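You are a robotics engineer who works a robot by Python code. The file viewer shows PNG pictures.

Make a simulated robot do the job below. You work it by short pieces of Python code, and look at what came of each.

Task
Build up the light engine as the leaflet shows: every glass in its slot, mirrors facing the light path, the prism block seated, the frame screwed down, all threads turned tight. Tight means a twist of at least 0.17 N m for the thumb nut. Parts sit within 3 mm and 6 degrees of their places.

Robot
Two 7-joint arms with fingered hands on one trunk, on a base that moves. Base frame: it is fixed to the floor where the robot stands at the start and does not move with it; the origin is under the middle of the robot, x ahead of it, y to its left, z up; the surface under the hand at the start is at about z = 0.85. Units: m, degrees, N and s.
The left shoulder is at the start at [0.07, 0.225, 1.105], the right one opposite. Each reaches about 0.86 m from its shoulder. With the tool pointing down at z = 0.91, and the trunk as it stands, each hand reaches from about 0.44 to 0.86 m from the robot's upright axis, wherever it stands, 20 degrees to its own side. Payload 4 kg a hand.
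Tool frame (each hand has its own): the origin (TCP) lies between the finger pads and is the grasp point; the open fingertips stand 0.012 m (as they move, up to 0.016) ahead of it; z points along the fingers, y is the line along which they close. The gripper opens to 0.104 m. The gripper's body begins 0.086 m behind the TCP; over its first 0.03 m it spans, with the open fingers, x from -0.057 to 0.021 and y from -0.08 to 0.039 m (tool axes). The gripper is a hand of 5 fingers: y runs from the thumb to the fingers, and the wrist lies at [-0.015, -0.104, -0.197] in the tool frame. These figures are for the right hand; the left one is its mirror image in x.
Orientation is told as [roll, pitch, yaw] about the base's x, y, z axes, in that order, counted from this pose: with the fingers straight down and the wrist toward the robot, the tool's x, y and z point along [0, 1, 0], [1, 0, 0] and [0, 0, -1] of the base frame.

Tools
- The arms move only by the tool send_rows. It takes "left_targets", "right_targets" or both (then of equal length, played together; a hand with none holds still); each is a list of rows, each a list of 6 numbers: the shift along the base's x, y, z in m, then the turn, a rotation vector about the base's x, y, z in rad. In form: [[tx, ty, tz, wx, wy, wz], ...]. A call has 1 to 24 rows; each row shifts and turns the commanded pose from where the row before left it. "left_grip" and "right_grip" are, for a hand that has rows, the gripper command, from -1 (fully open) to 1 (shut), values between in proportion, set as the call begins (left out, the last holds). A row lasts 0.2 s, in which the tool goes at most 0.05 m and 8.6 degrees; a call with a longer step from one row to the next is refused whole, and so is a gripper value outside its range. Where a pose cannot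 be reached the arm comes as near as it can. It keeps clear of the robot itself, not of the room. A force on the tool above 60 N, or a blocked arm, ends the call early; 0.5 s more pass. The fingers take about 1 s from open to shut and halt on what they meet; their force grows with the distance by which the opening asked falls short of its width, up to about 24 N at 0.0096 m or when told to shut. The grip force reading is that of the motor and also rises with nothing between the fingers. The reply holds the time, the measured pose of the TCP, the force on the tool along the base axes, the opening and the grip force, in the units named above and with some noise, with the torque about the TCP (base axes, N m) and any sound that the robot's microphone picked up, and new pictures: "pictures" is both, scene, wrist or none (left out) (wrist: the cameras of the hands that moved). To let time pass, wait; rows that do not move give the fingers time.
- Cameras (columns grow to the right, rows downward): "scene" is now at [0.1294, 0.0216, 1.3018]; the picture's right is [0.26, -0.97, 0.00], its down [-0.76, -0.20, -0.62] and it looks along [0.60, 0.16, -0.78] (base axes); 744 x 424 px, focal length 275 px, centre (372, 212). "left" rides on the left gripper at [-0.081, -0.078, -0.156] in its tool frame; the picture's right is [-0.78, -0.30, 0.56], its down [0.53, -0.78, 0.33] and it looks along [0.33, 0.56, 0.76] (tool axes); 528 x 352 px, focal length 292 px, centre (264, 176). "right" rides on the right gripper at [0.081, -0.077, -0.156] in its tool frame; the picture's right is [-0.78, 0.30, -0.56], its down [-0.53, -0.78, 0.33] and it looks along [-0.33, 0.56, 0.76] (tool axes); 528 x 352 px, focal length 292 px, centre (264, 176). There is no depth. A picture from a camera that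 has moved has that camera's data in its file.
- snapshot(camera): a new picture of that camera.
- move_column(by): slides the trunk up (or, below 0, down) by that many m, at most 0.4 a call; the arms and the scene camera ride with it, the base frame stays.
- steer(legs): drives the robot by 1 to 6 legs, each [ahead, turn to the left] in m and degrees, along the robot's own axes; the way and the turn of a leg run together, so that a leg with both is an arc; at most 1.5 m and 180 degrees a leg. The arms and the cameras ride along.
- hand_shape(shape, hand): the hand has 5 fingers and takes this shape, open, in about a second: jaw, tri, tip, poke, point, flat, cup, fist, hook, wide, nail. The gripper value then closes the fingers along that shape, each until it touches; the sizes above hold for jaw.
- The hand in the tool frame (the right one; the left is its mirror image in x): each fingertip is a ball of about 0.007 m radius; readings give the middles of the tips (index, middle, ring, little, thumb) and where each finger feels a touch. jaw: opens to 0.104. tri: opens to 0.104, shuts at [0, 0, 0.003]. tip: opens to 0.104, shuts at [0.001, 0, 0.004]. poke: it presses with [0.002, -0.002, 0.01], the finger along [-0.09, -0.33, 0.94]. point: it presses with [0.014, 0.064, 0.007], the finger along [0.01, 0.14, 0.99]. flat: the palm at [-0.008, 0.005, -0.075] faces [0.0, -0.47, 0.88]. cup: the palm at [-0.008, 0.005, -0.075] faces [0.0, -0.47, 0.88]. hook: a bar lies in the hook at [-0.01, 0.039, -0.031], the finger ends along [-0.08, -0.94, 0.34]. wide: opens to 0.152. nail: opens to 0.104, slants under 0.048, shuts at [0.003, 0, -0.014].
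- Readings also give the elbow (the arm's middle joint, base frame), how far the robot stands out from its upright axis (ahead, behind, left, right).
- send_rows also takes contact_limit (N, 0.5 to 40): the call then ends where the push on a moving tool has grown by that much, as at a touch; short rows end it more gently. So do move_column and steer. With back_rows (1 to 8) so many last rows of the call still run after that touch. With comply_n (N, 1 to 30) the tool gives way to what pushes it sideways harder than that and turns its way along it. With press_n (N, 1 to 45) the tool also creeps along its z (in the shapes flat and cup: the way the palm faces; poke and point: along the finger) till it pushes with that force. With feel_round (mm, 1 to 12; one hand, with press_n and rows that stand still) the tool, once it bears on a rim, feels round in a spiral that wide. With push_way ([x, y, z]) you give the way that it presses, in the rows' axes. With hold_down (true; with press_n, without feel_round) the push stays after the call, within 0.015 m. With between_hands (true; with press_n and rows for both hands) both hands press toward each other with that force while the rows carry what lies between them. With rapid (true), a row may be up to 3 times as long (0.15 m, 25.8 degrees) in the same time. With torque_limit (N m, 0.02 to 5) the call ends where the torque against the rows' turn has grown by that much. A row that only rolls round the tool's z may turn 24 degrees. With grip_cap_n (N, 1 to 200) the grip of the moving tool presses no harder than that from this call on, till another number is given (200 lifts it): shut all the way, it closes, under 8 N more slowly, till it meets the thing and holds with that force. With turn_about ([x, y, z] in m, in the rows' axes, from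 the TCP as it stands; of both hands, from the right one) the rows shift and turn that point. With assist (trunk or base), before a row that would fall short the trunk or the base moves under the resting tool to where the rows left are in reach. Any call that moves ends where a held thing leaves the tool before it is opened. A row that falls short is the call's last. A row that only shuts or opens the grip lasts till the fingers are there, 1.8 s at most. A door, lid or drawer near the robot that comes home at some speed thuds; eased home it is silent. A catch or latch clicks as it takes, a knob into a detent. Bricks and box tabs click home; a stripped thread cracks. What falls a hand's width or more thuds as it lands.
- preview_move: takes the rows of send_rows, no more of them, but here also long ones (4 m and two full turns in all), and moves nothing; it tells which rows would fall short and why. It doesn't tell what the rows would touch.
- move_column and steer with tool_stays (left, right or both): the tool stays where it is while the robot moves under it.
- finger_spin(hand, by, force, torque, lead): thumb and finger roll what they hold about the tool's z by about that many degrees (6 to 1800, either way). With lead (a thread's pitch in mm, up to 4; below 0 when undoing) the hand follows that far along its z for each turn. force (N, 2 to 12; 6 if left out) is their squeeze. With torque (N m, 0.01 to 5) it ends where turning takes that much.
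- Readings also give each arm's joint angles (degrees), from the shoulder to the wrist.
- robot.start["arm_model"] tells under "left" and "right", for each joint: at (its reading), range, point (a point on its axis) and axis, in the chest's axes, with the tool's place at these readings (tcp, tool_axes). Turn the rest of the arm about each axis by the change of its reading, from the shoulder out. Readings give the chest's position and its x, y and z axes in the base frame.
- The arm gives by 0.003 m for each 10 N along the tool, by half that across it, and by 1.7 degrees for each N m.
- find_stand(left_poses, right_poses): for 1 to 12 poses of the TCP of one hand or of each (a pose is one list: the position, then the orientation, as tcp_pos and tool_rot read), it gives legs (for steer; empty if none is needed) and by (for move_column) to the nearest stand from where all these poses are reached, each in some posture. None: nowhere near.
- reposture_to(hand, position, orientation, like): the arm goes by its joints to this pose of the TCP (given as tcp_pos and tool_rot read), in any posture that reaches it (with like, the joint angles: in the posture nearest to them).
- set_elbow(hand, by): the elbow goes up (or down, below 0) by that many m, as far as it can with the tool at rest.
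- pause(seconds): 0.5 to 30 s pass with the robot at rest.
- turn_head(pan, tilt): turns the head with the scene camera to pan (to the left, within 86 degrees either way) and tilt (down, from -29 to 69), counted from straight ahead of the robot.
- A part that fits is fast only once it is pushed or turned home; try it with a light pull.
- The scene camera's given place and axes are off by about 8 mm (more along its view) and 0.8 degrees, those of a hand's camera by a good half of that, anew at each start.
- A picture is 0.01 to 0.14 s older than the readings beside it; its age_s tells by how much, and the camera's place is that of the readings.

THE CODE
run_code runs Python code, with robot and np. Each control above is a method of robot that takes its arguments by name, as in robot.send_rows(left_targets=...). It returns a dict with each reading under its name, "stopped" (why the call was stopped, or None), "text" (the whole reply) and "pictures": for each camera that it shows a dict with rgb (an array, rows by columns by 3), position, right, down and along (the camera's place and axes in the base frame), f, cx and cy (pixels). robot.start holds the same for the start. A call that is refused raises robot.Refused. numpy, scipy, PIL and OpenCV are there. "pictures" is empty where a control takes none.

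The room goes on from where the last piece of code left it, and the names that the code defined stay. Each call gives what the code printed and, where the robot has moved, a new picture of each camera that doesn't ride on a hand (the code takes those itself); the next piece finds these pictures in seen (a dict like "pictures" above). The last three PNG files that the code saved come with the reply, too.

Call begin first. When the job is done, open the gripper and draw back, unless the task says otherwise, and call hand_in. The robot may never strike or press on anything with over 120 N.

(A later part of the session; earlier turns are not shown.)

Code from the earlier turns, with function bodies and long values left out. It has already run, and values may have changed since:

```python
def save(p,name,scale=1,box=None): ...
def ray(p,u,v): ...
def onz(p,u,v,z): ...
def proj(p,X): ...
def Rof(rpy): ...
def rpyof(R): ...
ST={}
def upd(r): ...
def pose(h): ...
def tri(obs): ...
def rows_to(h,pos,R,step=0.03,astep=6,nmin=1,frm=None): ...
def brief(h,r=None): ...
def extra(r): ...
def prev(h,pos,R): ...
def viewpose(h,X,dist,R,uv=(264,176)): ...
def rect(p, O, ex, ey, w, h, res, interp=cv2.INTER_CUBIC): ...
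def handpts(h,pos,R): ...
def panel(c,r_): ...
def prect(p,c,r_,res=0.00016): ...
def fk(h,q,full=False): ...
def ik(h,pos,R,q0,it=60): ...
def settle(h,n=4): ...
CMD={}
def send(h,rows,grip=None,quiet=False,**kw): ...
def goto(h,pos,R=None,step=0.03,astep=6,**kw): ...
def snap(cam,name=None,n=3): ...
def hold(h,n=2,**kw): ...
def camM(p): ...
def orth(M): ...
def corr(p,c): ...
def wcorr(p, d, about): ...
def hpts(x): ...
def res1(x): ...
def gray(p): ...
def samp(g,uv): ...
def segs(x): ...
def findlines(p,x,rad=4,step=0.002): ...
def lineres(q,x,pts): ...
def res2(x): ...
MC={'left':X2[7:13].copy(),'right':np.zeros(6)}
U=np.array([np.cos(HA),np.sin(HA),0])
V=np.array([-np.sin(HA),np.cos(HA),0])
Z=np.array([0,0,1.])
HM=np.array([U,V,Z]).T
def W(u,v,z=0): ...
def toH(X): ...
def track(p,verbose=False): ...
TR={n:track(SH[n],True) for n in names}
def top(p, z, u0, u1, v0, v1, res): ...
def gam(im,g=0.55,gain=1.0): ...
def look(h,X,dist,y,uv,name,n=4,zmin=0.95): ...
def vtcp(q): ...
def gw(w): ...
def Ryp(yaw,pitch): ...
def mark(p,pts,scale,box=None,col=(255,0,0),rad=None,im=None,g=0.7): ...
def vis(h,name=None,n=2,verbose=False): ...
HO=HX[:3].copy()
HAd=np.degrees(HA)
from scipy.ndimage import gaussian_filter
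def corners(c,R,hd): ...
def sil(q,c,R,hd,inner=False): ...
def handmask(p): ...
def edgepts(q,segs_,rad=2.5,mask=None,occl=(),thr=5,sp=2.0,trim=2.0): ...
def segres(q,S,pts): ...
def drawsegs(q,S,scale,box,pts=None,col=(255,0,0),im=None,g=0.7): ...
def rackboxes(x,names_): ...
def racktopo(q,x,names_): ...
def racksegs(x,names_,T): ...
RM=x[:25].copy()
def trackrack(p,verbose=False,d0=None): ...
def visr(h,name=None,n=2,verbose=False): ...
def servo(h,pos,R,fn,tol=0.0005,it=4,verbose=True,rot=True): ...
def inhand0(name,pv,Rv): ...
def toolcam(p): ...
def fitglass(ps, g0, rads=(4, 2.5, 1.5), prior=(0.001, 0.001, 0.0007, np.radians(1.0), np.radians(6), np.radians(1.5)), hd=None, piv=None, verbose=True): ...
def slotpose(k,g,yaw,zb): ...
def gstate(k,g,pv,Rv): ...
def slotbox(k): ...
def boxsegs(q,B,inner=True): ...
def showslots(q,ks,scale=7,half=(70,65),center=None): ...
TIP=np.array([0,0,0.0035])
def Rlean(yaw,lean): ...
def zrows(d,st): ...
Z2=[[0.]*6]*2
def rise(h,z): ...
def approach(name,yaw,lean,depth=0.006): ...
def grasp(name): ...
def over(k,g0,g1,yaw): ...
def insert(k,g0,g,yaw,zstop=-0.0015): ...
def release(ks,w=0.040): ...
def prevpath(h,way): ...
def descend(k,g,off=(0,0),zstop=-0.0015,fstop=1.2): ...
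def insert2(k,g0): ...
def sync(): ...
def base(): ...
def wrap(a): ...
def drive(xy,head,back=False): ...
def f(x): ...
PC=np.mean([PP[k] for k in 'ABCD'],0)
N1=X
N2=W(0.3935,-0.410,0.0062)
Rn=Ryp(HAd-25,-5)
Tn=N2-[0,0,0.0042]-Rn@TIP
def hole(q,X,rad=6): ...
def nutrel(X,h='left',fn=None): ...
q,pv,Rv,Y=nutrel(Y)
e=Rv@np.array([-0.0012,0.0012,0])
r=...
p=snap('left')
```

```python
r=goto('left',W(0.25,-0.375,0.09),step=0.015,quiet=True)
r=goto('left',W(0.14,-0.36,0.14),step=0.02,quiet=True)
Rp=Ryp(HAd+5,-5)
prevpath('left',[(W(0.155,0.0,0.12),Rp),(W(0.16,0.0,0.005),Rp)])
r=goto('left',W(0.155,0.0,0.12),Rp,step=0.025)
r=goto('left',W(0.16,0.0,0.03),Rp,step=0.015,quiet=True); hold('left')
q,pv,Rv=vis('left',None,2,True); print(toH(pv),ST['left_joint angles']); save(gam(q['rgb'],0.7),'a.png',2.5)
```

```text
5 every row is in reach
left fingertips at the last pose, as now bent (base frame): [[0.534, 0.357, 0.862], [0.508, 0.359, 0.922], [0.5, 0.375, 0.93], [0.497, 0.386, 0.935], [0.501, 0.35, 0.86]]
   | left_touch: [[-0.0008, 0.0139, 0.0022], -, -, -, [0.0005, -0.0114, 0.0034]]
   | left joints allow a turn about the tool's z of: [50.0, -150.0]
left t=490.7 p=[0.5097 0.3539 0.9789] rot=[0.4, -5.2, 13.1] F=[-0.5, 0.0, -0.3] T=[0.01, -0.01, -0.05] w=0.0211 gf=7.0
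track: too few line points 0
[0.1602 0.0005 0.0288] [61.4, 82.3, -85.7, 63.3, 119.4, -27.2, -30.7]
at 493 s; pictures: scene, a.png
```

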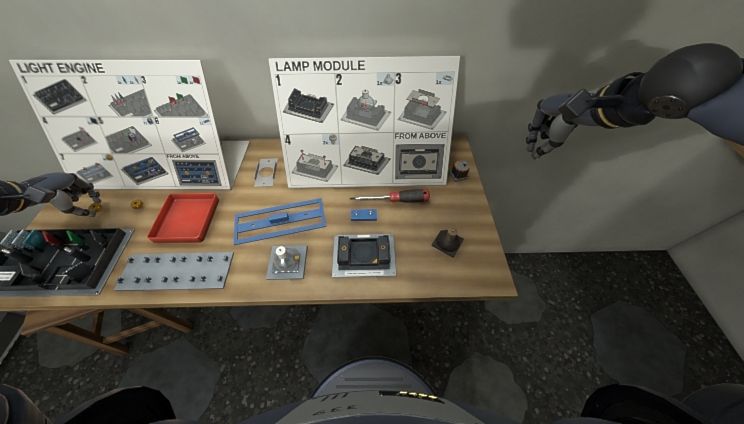

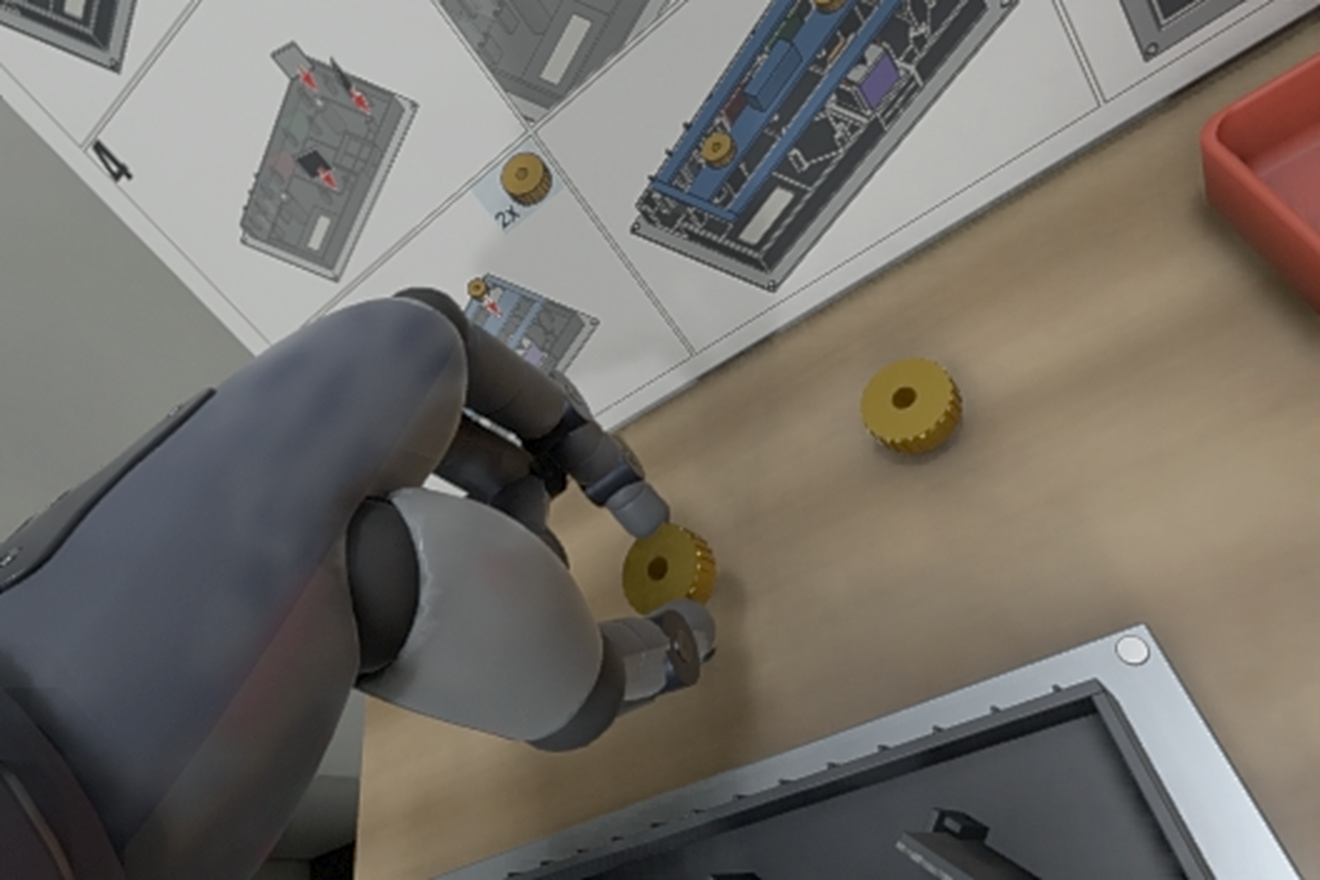

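```python
print(proj(q,W(0.1176,-0.0891,-0.006))*2.5,proj(q,N1)*2.5)
r=send('left',zrows(-0.02,0.005)+Z2,contact_limit=3,quiet=True)
for i in range(8):
    r=send('left',[[0,0,-0.001,0,0,0]]+[[0.]*6]*3,quiet=True); F=ST['left_mean force']; print(toH(ST['left_tcp_pos'])[2].round(4),F,r.get('left_touch'))
    if F[2]>0.9: break
r=send('left',[[0.]*6]*4,grip=gw(0.033),quiet=True)
r=send('left',zrows(0.02,0.005)+Z2,quiet=True)
q,pv,Rv,N2=nutrel(W(0.16,0,0.0062)); print(toH(N2)); mark(q,[N2],4,(200,100,420,320)).save('a.png')
r=send('left',zrows(0.12,0.03),quiet=True)
r=goto('left',W(0.0,-0.3,0.24),[0,0,HAd-15])
```

```text
[1138.9277  628.9205] [900.8481 402.4725]
0.0089 [0.25, -0.19, -0.27] [[-0.0011, 0.0142, 0.0032], None, None, None, [0.0018, -0.0108, 0.0028]]
0.0074 [0.19, -0.09, -0.5] [[-0.0012, 0.0139, 0.0027], None, None, None, [0.0005, -0.0119, 0.003]]
0.0082 [0.16, 0.25, -0.71] [[-0.0006, 0.014, 0.0033], None, None, None, [0.001, -0.011, 0.0031]]
0.0047 [-0.15, 0.21, 0.23] [[-0.0016, 0.0145, 0.0029], None, None, None, [0.0012, -0.0109, 0.0024]]
0.0043 [-0.01, -0.01, 1.83] [[-0.0015, 0.0137, 0.0026], None, None, None, [0.001, -0.0111, 0.0033]]
[0.1611 0.0015 0.0062]
   | left joints allow a turn about the tool's z of: [200.0, -20.0]
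left t=506.6 p=[0.3981 0.034  1.1001] rot=[0.5, -0.3, -6.7] F=[-0.8, 0.0, 0.4] T=[0.01, -0.02, -0.04] w=0.0342 gf=0.2
at 507 s; pictures: scene, a.png
```

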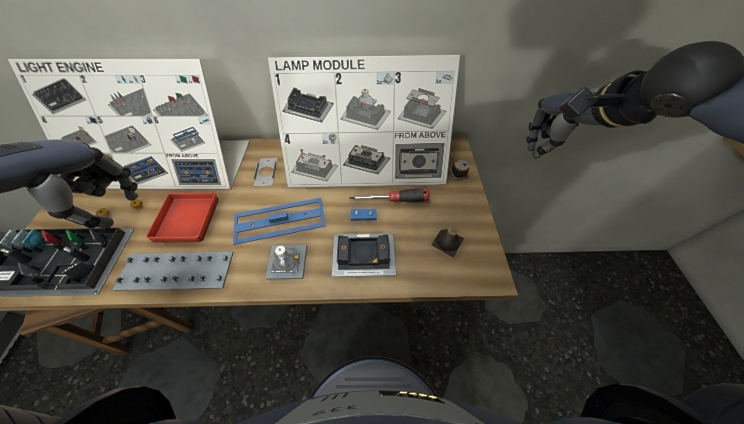

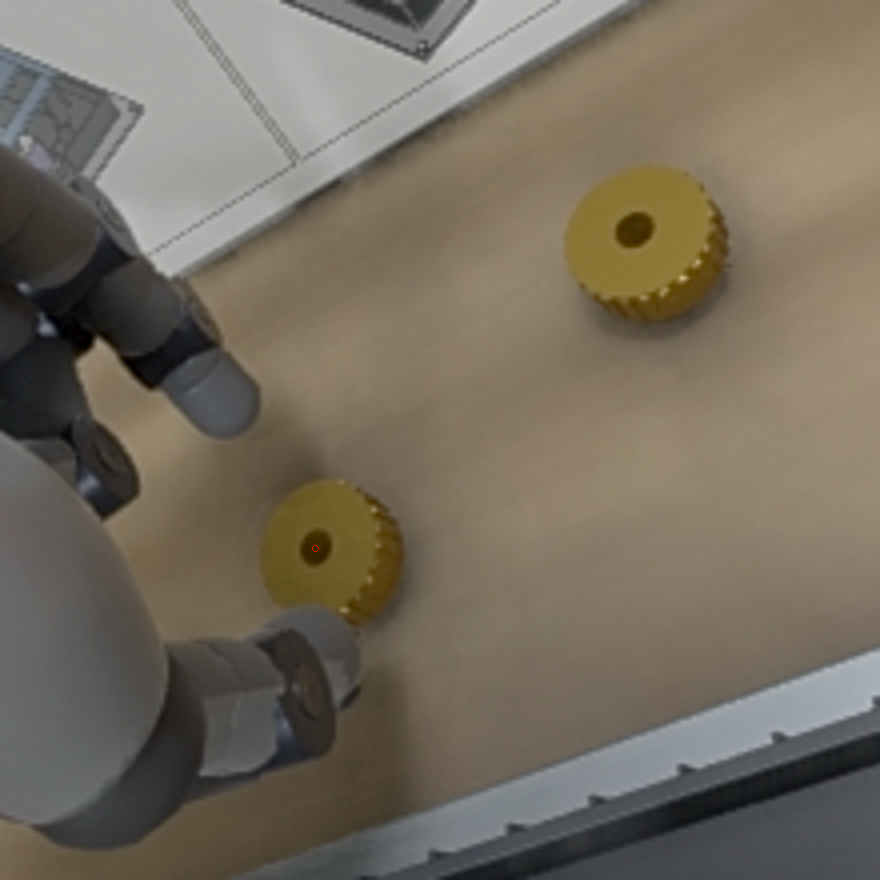

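```python
c=seen['scene']
print('lamp plate',[toH(onz(c,u,v,0.855)).round(3) for u,v in[(266,279),(270,245),(306,279)]],'rack',toH(onz(c,226,288,0.858)),'frame',[toH(onz(c,u,v,0.853)).round(3) for u,v in[(234,245),(239,211),(322,198),(327,227)]])
PYAW=13.5
Rp=Rof([0,0,HAd+PYAW]); Tp=PC-[0,0,0.0065]-Rp@TIP
prevpath('right',[(Tp+[0,0,0.08],Rp),(Tp,Rp)])
r=goto('right',Tp+[0,0,0.09]-0.02*V,Rp,grip=gw(0.048),quiet=True)
r=goto('right',Tp+[0,0,0.025],Rp,step=0.01,contact_limit=4,quiet=True); hold('right')
def prismboxes(c,R):
    # c = middle of the top, R columns: arrow, side, up
    return [(c-R[:,2]*0.0155,R,np.array([0.0155,0.0142,0.0155])),(c-R[:,2]*0.0353,R,np.array([0.019,0.019,0.004]))]
def prismR(deg): 
    a=np.radians(deg); ar=np.cos(a)*U+np.sin(a)*V; return np.array([ar,np.cross(Z,ar),Z]).T
PRm=prismR(-76.5)
p=snap('right','PG0'); q=corr(p,MC['right']); pv,Rv=vtcp(q); tips=pv+p['tips']@Rv.T; print(toH(pv),toH(Tp),ST['right_grip_width'])
box=(150,150,330,320); im=drawsegs(q,sum([boxsegs(q,B) for B in prismboxes(PC,PRm)],[]),6,box); mark(q,tips[[0,4]],6,box,(0,255,0),0.007,im).save('a.png')
```

```text
lamp plate [array([-0.011, -0.44 , -0.005]), array([ 0.071, -0.432, -0.005]), array([-0.012, -0.524, -0.005])] rack [-0.0302 -0.3619 -0.002 ] frame [array([ 0.073, -0.348, -0.007]), array([ 0.169, -0.335, -0.007]), array([ 0.207, -0.539, -0.007]), array([ 0.118, -0.559, -0.007])]
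3 every row is in reach
right fingertips at the last pose, as now bent (base frame): [[0.762, -0.522, 0.882], [0.755, -0.535, 0.933], [0.758, -0.551, 0.942], [0.761, -0.562, 0.948], [0.747, -0.529, 0.883]]
[ 0.2731 -0.904   0.0494] [ 0.2736 -0.9031  0.0262] 0.0462
at 512 s; pictures: scene, a.png
```

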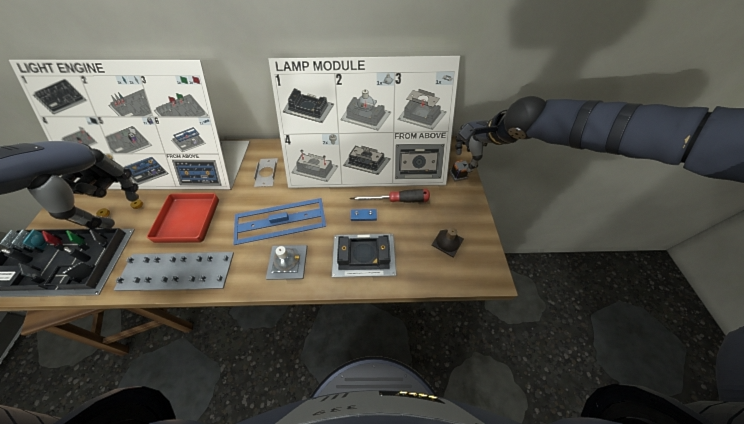

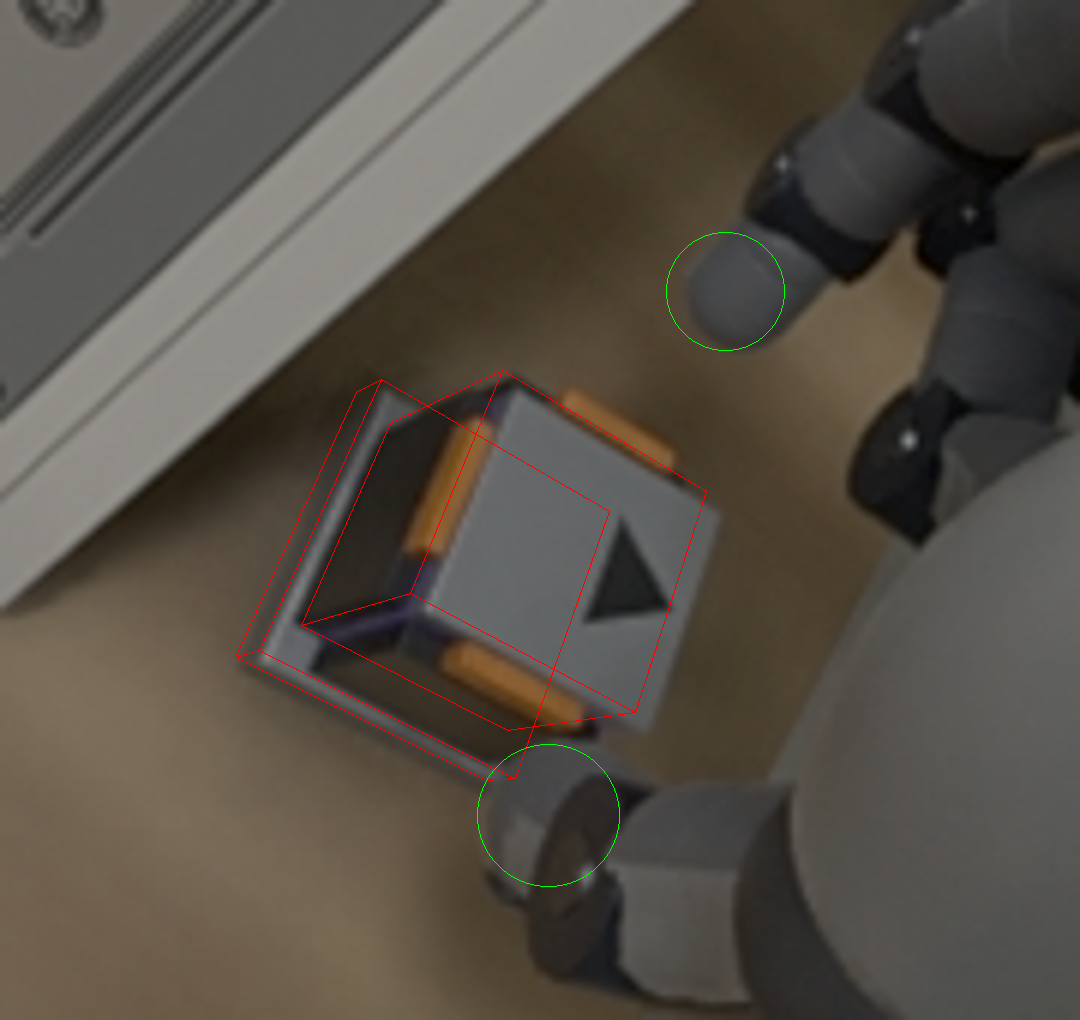

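```python
cs=[onz(q,150+u/6,150+v/6,PC[2]) for u,v in[(517,392),(720,512),(651,731),(427,612)]]
Y=np.mean(cs,0); print(toH(Y)*1000,np.linalg.norm(cs[1]-cs[0]),np.linalg.norm(cs[2]-cs[1]))
e=(Y-[0,0,0.0065]-Rv@TIP)-pv; print(e@HM)
r=send('right',[list(map(float,np.r_[e[:2],0,0,0,0]))]+zrows(e[2],0.005)+Z2,contact_limit=3)
assert not r['stopped']
r=send('right',[[0.]*6]*6,grip=1,grip_cap_n=12)
p=snap('right','PG1'); mark(p,[],6,box).save('a.png')
assert 0.024<ST['right_grip_width']<0.038
r=send('right',zrows(0.012,0.003)+[list(map(float,np.r_[-0.004*V+0.01*Z-0.004*U,0,0,0]))]*5+Z2)
p=snap('right','PG2'); mark(p,[],6,box).save('b.png')
```

```text
[ 273.0237 -905.9907   29.217 ] 0.030945612052716717 0.028043534362331018
[-0.     -0.002  -0.0232]
   | left_mean force: [-0.28, 0.0, 0.15]
   | right_mean force: [-0.08, -0.39, 0.0]
   | right joints allow a turn about the tool's z of: [140.0, -10.0]
right t=513.5 p=[ 0.757  -0.5274  0.8876] rot=[-0.2, 0.3, 21.1] F=[-0.5, 0.1, -0.2] T=[-0.01, 0.02, -0.01] w=0.0462 gf=0.1
   | left_mean force: [0.01, -0.13, -0.05]
   | right_mean force: [-0.08, -0.05, 0.01]
   | right_touch: [[-0.0006, 0.018, 0.0038], -, -, -, [-0.0001, -0.0178, 0.0032]]
   | right joints allow a turn about the tool's z of: [140.0, -10.0]
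right t=515.7 p=[ 0.7571 -0.5274  0.8876] rot=[-0.2, 0.3, 21.1] F=[-0.2, -0.6, -0.4] T=[-0.01, -0.02, 0.0] w=0.031 gf=12.1
   | left_mean force: [-0.19, -0.06, 0.15]
   | right_mean force: [-0.73, -0.1, -0.92]
   | right_touch: [[-0.0003, 0.0176, 0.0038], -, -, -, [-0.0002, -0.0174, 0.0028]]
   | right joints allow a turn about the tool's z of: [160.0, -110.0]
right t=518.1 p=[ 0.7404 -0.5502  0.9489] rot=[-0.2, 0.3, 21.1] F=[-0.2, -0.1, -0.7] T=[0.04, -0.01, -0.02] w=0.0307 gf=11.9
at 518 s; pictures: scene, a.png, b.png
```

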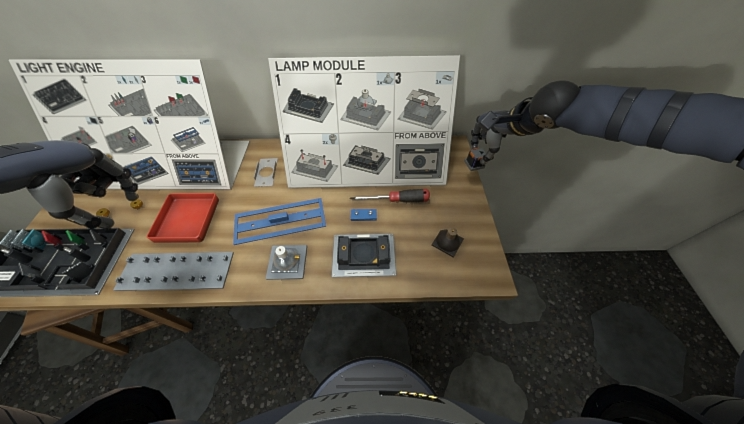

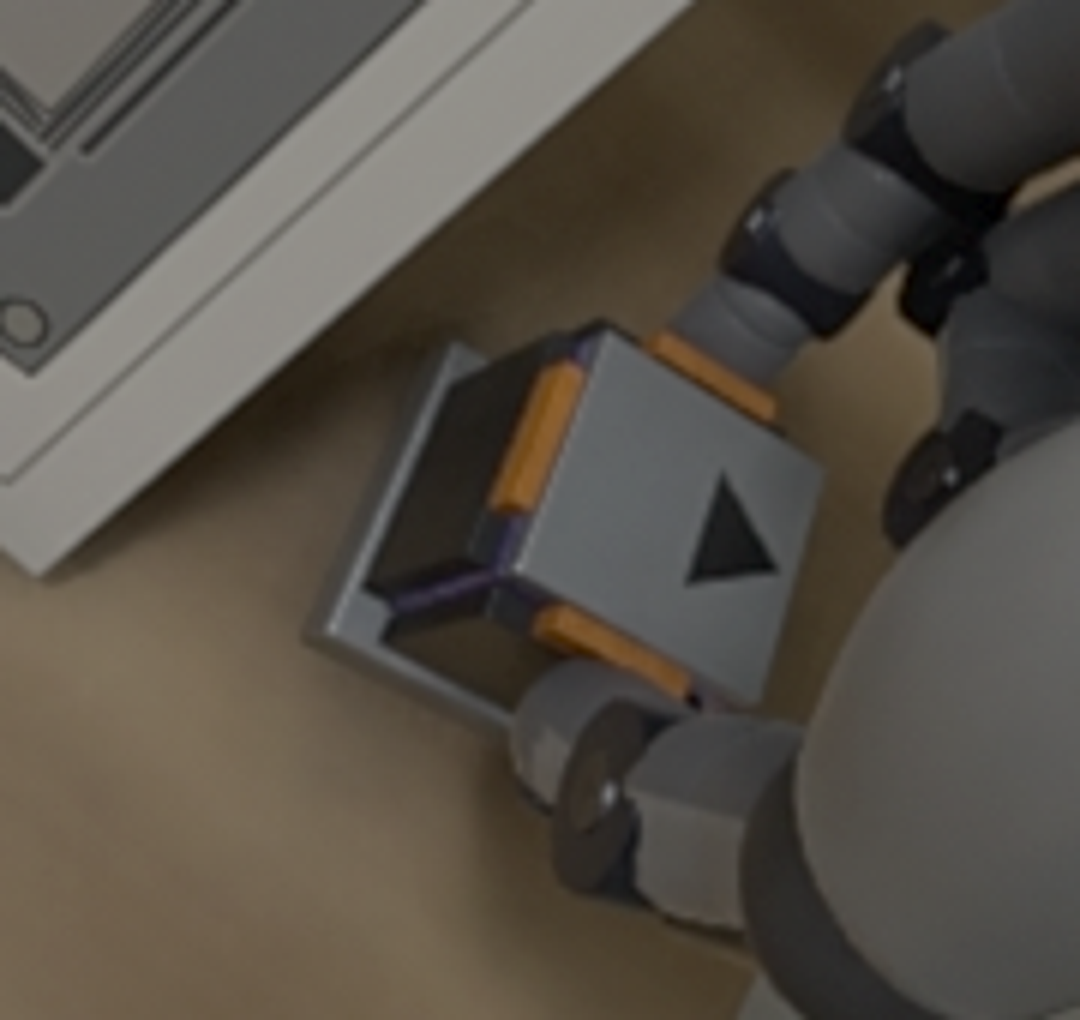

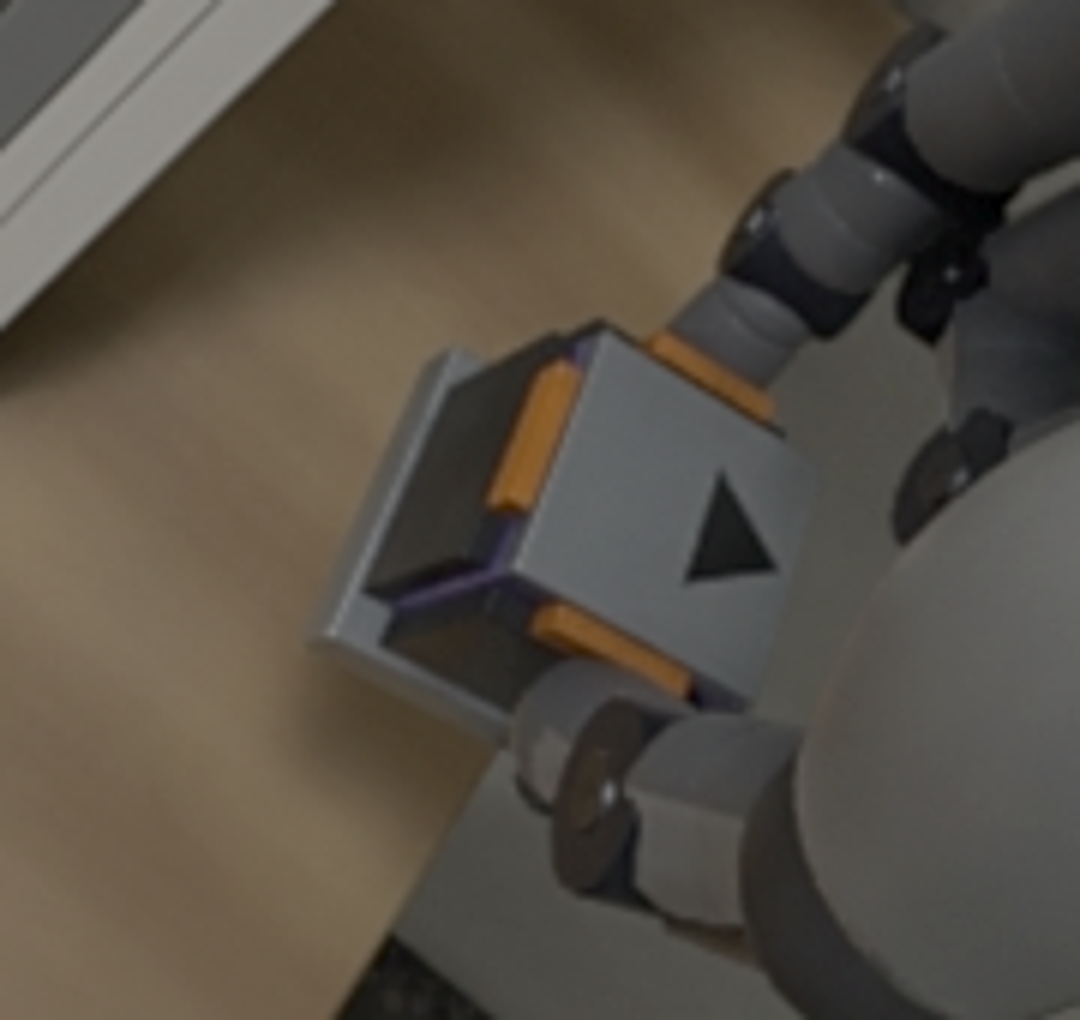

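```python
r=goto('left',W(0.02,-0.05,0.24),[0,0,HAd-15],quiet=True)
Rp=Rof([0,0,HAd])
way=[(W(0.16,-0.90,0.15),CMD['right'][1]),(W(0.08,-0.6,0.15),Rp),(W(0.015,-0.386,0.11),Rp),(W(0.015,-0.386,0.026),Rp)]
prevpath('right',way)
for X,R in way[:3]: r=goto('right',X,R,step=0.02,quiet=True)
hold('right'); brief('right'); print(ST['right_joint angles'])
p=snap('right','PG3'); q=corr(p,MC['right'])
S=boxsegs(q,(W(0.015,-0.386,-0.0095),HM,np.array([0.019,0.019,0.0005])))+boxsegs(q,rackboxes(RM,[])[0])
drawsegs(q,S,2.5,(0,0,528,352)).save('a.png')
```

```text
7 right hand would fall short: row 6, 7 (row 6: the arm would meet the robot's body; short by 0.056 m and 0.0 degrees; no clear posture reaches the last pose from here; it does with the tool turned by [18.0, 24.0, 0.0] degrees about the base axes; with assist the robot looks for a place from which the rows are in reach)
right fingertips at the last pose, as now bent (base frame): [[0.448, -0.047, 0.881], [0.426, -0.059, 0.943], [0.425, -0.075, 0.951], [0.426, -0.087, 0.956], [0.403, -0.053, 0.882]]
   ! off the commanded pose by [ 0.0223 -0.0477  0.0095]
right t=529.5 p=[ 0.4497 -0.0974  0.9794] rot=[-0.2, 0.4, 7.7] F=[0.5, -0.9, -1.4] T=[0.0, -0.01, 0.0] w=0.0306 gf=12.1
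[82.5, -21.1, -94.0, 87.6, 48.1, -99.8, 105.8]
at 530 s; pictures: scene, a.png
```

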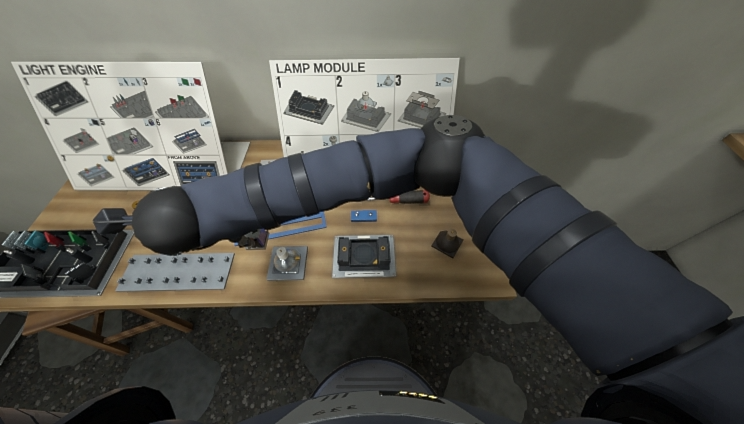

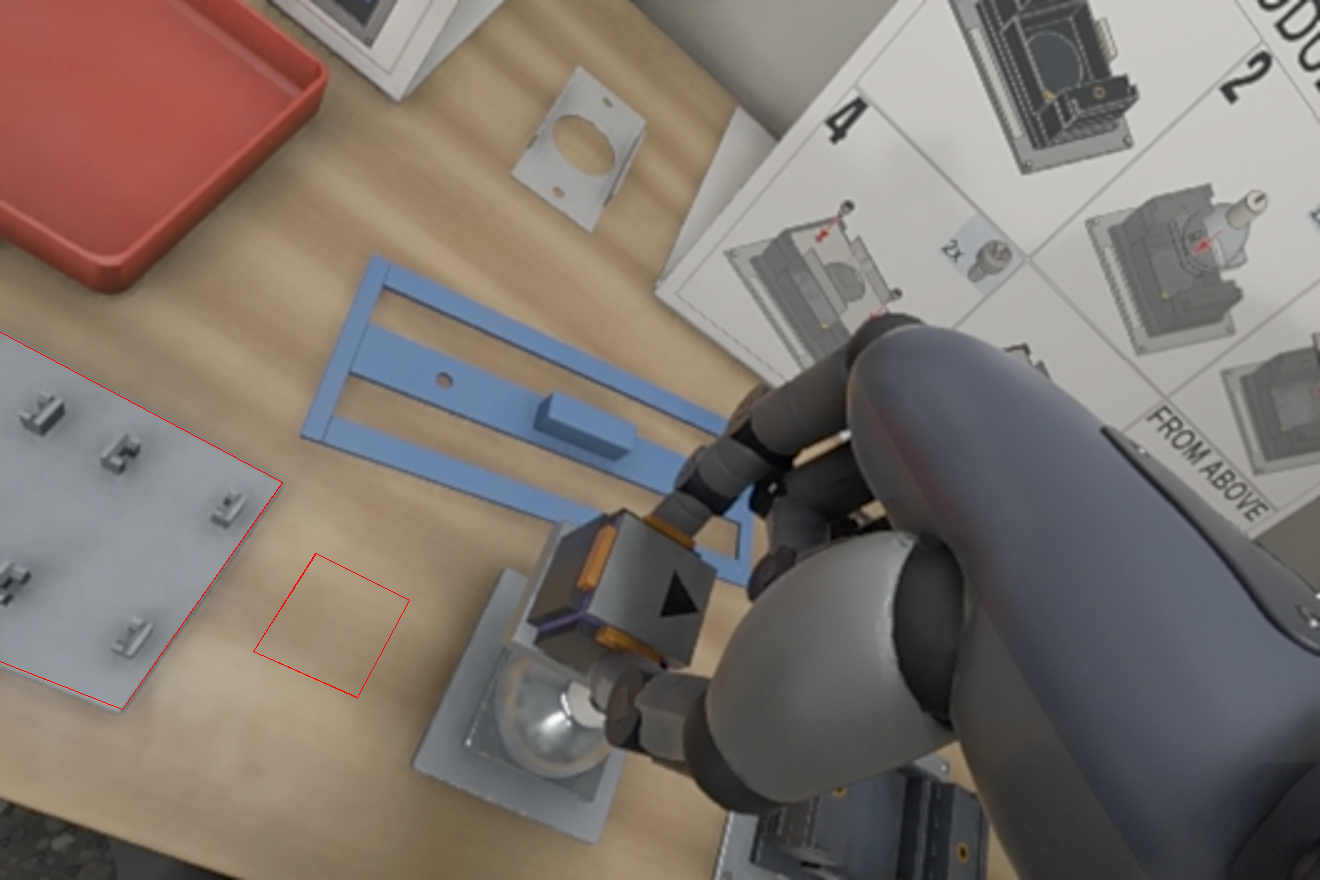

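```python
r=goto('right',W(0.05,-0.50,0.15),step=0.02,quiet=True)
for y in(20,30,45):
    R=Rof([0,0,HAd+y]); print(y); prevpath('right',[(W(0.05,-0.50,0.15),R),(W(0.02,-0.388,0.11),R),(W(0.02,-0.388,0.026),R)])
for y in(0,20,30,45):
    q_,e,mg=ik('left',W(0.02,-0.388,0.03)-np.array([-0.049,0,1.345]),Rof([0,0,HAd+y]),[41,65,-50,122,42,-72,53],60); print(y,q_.round(),round(e,4),round(mg))
```

```text
20
4 right hand would fall short: row 3, 4 (row 3: the arm would meet the robot's body; short by 0.011 m and 0.0 degrees; no clear posture reaches the last pose from here; it does with the base -0.1 m ahead and 0.0 to the left and the trunk moved by -0.15; it does with the tool turned by [4.0, 14.0, 0.0] degrees about the base axes; with assist the robot looks for a place from which the rows are in reach)
right fingertips at the last pose, as now bent (base frame): [[0.452, -0.042, 0.882], [0.435, -0.061, 0.944], [0.44, -0.077, 0.952], [0.445, -0.088, 0.957], [0.412, -0.063, 0.883]]
30
5 every row is in reach
right fingertips at the last pose, as now bent (base frame): [[0.45, -0.039, 0.882], [0.436, -0.061, 0.944], [0.444, -0.075, 0.952], [0.451, -0.085, 0.957], [0.414, -0.066, 0.883]]
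45
5 every row is in reach
right fingertips at the last pose, as now bent (base frame): [[0.446, -0.035, 0.882], [0.439, -0.059, 0.944], [0.45, -0.071, 0.952], [0.459, -0.079, 0.957], [0.419, -0.071, 0.883]]
0 [ 35.   6. -71.  89.  -2. -87.  78.] 0.0 28
20 [ 33.  -2. -68.  82.  -7. -98.  91.] 0.0 17
30 [  33.   -6.  -66.   77.   -9. -103.   97.] 0.0 12
45 [  33.  -11.  -63.   69.  -10. -108.  108.] 0.0 7
at 531 s; pictures: scene
```

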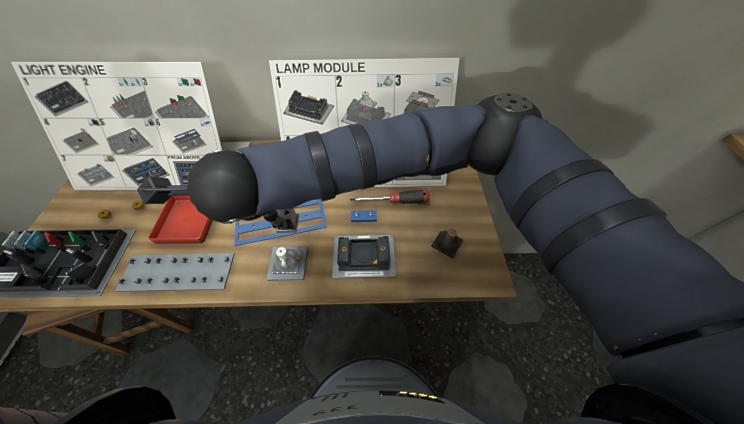

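```python
R=Rof([0,0,HAd+33])
r=goto('right',W(0.05,-0.50,0.15),R,quiet=True)
r=goto('right',W(0.02,-0.387,0.13),R,step=0.02,quiet=True)
r=goto('right',W(0.02,-0.387,0.06),R,step=0.012,quiet=True,contact_limit=4); hold('right'); brief('right'); print(toH(ST['right_tcp_pos']))
p=snap('right','PG4'); q=corr(p,MC['right']); pv,Rv=vtcp(q)
S=boxsegs(q,(W(*toH(pv)[:2],-0.0095),prismR(-57),np.array([0.019,0.019,0.0005])))+boxsegs(q,rackboxes(RM,[])[0])
drawsegs(q,S,2.5,(0,0,528,352)).save('a.png')
```

```text
right t=538.0 p=[ 0.433  -0.0505  0.9202] rot=[0.0, -0.3, 40.9] F=[-0.2, 0.2, -0.8] T=[-0.01, -0.01, -0.02] w=0.0307 gf=12.1
[ 0.0206 -0.3878  0.0602]
at 538 s; pictures: scene, a.png
```

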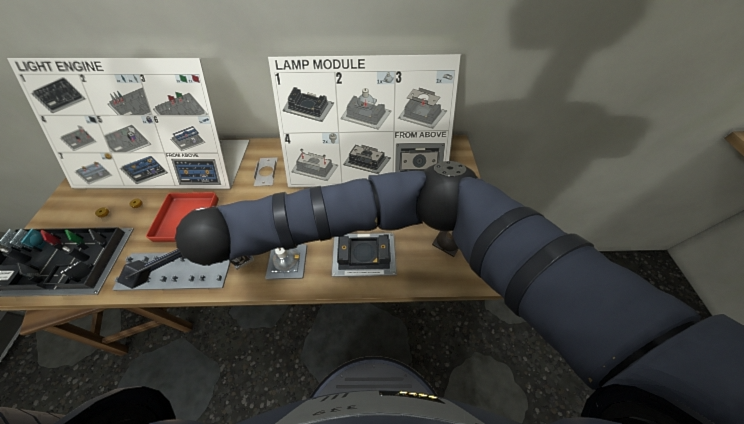

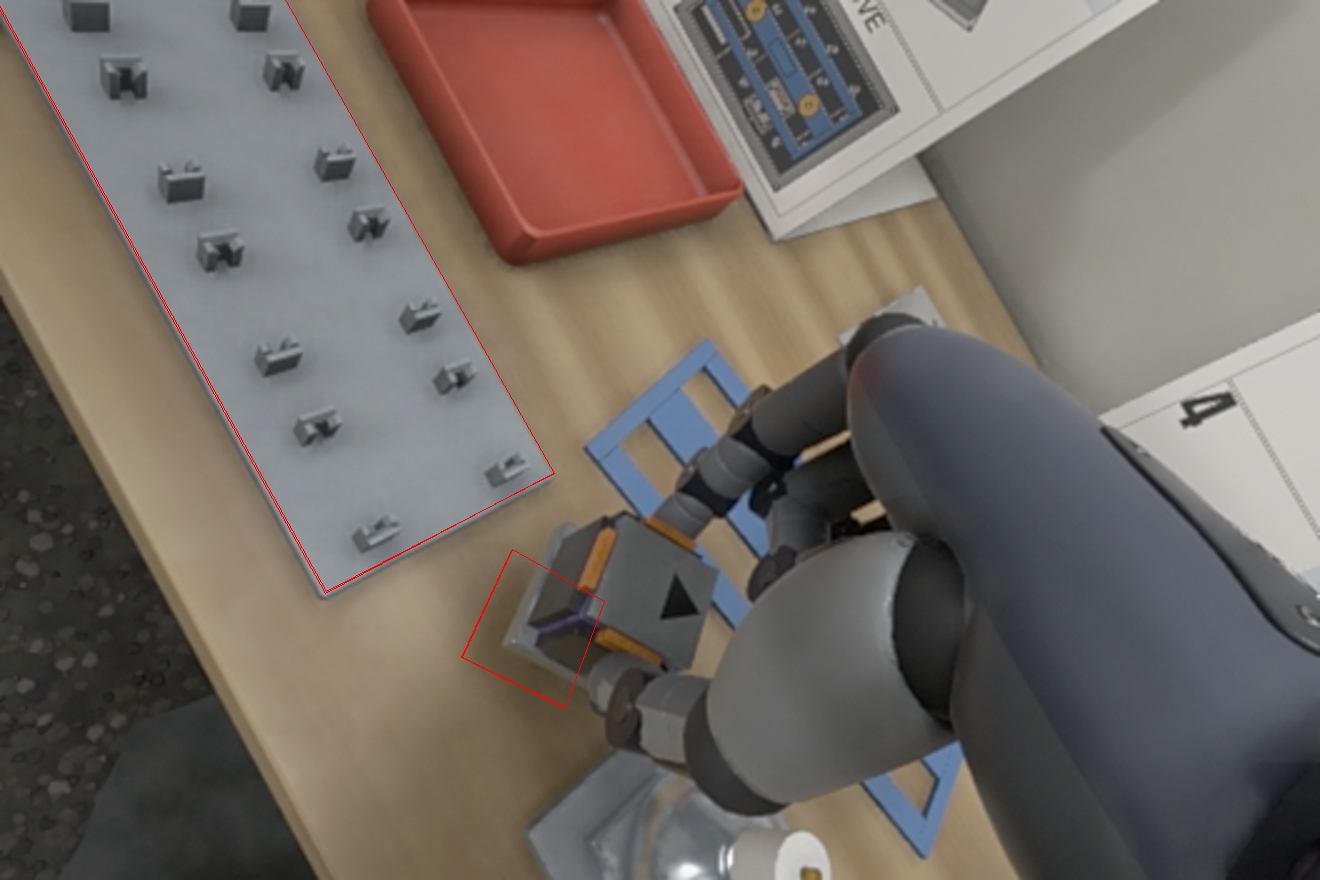

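```python
r=send('right',zrows(-0.028,0.005)+Z2,contact_limit=3,quiet=True)
for i in range(12):
    r=send('right',[[0,0,-0.001,0,0,0]]+[[0.]*6]*3,quiet=True); F=ST['right_mean force']; print(toH(ST['right_tcp_pos'])[2].round(4),F)
    if F[2]>0.9: break
r=send('right',[[0.]*6]*4,grip=gw(0.048),quiet=True); print(ST['right_grip_width'])
PC=np.array(ST['right_tcp_pos']); PC[2]=HO[2]+0.0296; print(toH(PC))
r=send('right',zrows(0.02,0.005)+zrows(0.09,0.015),quiet=True)
r=goto('right',W(0.03,-0.8,0.2),[0,0,HAd+20],grip=gw(0.02))
r=goto('left',W(0.0,-0.38,0.22),[0,0,HAd-20],quiet=True)
r=upd(robot.move_column(by=0.12)); sync(); print(ST['stands out'],ST['chest position'],ST['left_tcp_pos'],ST['right_tcp_pos'])
```

```text
0.0311 [0.34, -0.08, -0.83]
0.0309 [-0.08, -0.16, -1.34]
0.029 [0.2, 0.2, -1.04]
0.0284 [-0.19, 0.25, -1.05]
0.0278 [0.71, -0.07, 0.28]
0.0276 [0.62, -1.03, 2.49]
0.0478
[ 0.0197 -0.3897  0.0296]
   | right joints allow a turn about the tool's z of: [0.0, -240.0]
right t=553.0 p=[ 0.5018 -0.4576  1.0607] rot=[0.4, 0.1, 28.4] F=[-0.4, -0.1, -0.1] T=[0.02, -0.02, -0.02] w=0.0204 gf=0.1
   ! off the commanded pose by [-0.0033  0.0201  0.0003]
[0.443, 0.27, 0.623, 0.561] [0.094, -0.3729, 1.345] [0.4081, -0.0257, 1.1993] [0.5014, -0.4593, 1.1792]
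at 558 s; pictures: scene
```

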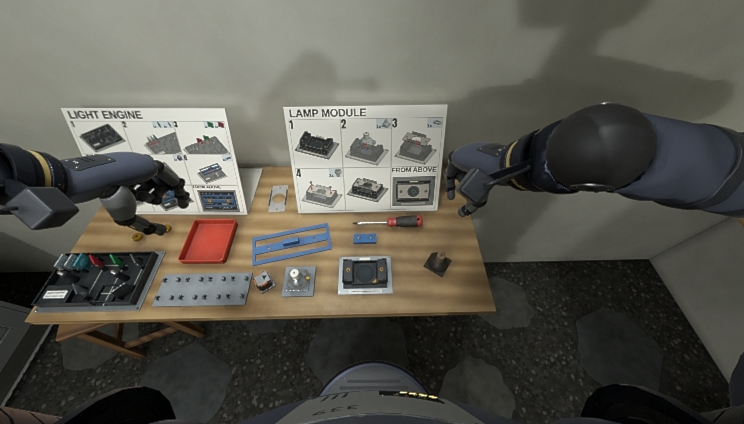

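```python
print(ST['left_elbow'],ST['right_elbow'])
r=drive(W(-0.43,-0.34)[:2],HAd,back=True)
print(ST['left_joint angles'],ST['right_joint angles'],ST['right_tcp_pos'])
```

```text
[0.0518, 0.1795, 1.3616] [0.417, -0.8251, 1.3181]
[[0, -76.78475309074373], [-0.3267971008177567, 0]] None (array([-0.0136, -0.073 ]), np.float64(-70.12263041741552))
None (array([-0.0157, -0.0708]), np.float64(8.134964246392407)) [-0.4265 -0.3448]
[80.6, 101.0, -67.7, 144.0, 85.1, -62.8, 28.4] [80.4, 57.0, -70.9, 143.8, 62.5, -84.1, 63.9] [0.3953, -0.1511, 1.181]
at 567 s; pictures: scene
```

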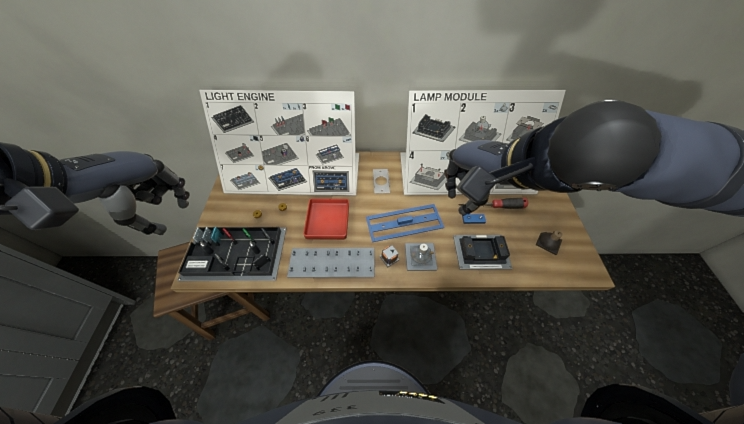

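```python
r=goto('right',[0.42,-0.42,1.16],[0,0,20],quiet=True)
ims=[]
for z in(0.005,0.007,0.009):
    ims.append(np.clip((np.mean([top(TR[n],z,-0.03,0.03,-0.03,0.03,0.00015).astype(float) for n in ['H9','H-36','H-81','H-126','H-171','C1','C2','C3','T0']],0)-20)*3.5,0,255).astype(np.uint8))
save(np.hstack(ims),'a.png')
r=goto('left',W(0.05,-0.15,0.2),[0,0,HAd-20],grip=gw(0.048),quiet=True)
p=look('left',W(0.08,-0.42,0.0),0.29,-45,(400,190),'F0'); save(gam(p['rgb'],0.7),'b.png',2.5); print(toH(p['tcp']))
p=look('left',W(0.08,-0.42,0.0),0.29,HAd+5,(400,190),'F1'); save(gam(p['rgb'],0.7),'c.png',2.5); print(toH(p['tcp']),ST['left_joint angles'])
```

```text
! off the commanded pose by [-0.0211  0.2511  0.0197]
[ 0.1331 -0.3539  0.1185]
[ 0.0517 -0.3388  0.1149] [53.9, 19.7, -83.4, 108.2, 18.4, -93.6, 87.4]
at 576 s; pictures: scene, a.png, b.png, c.png
```

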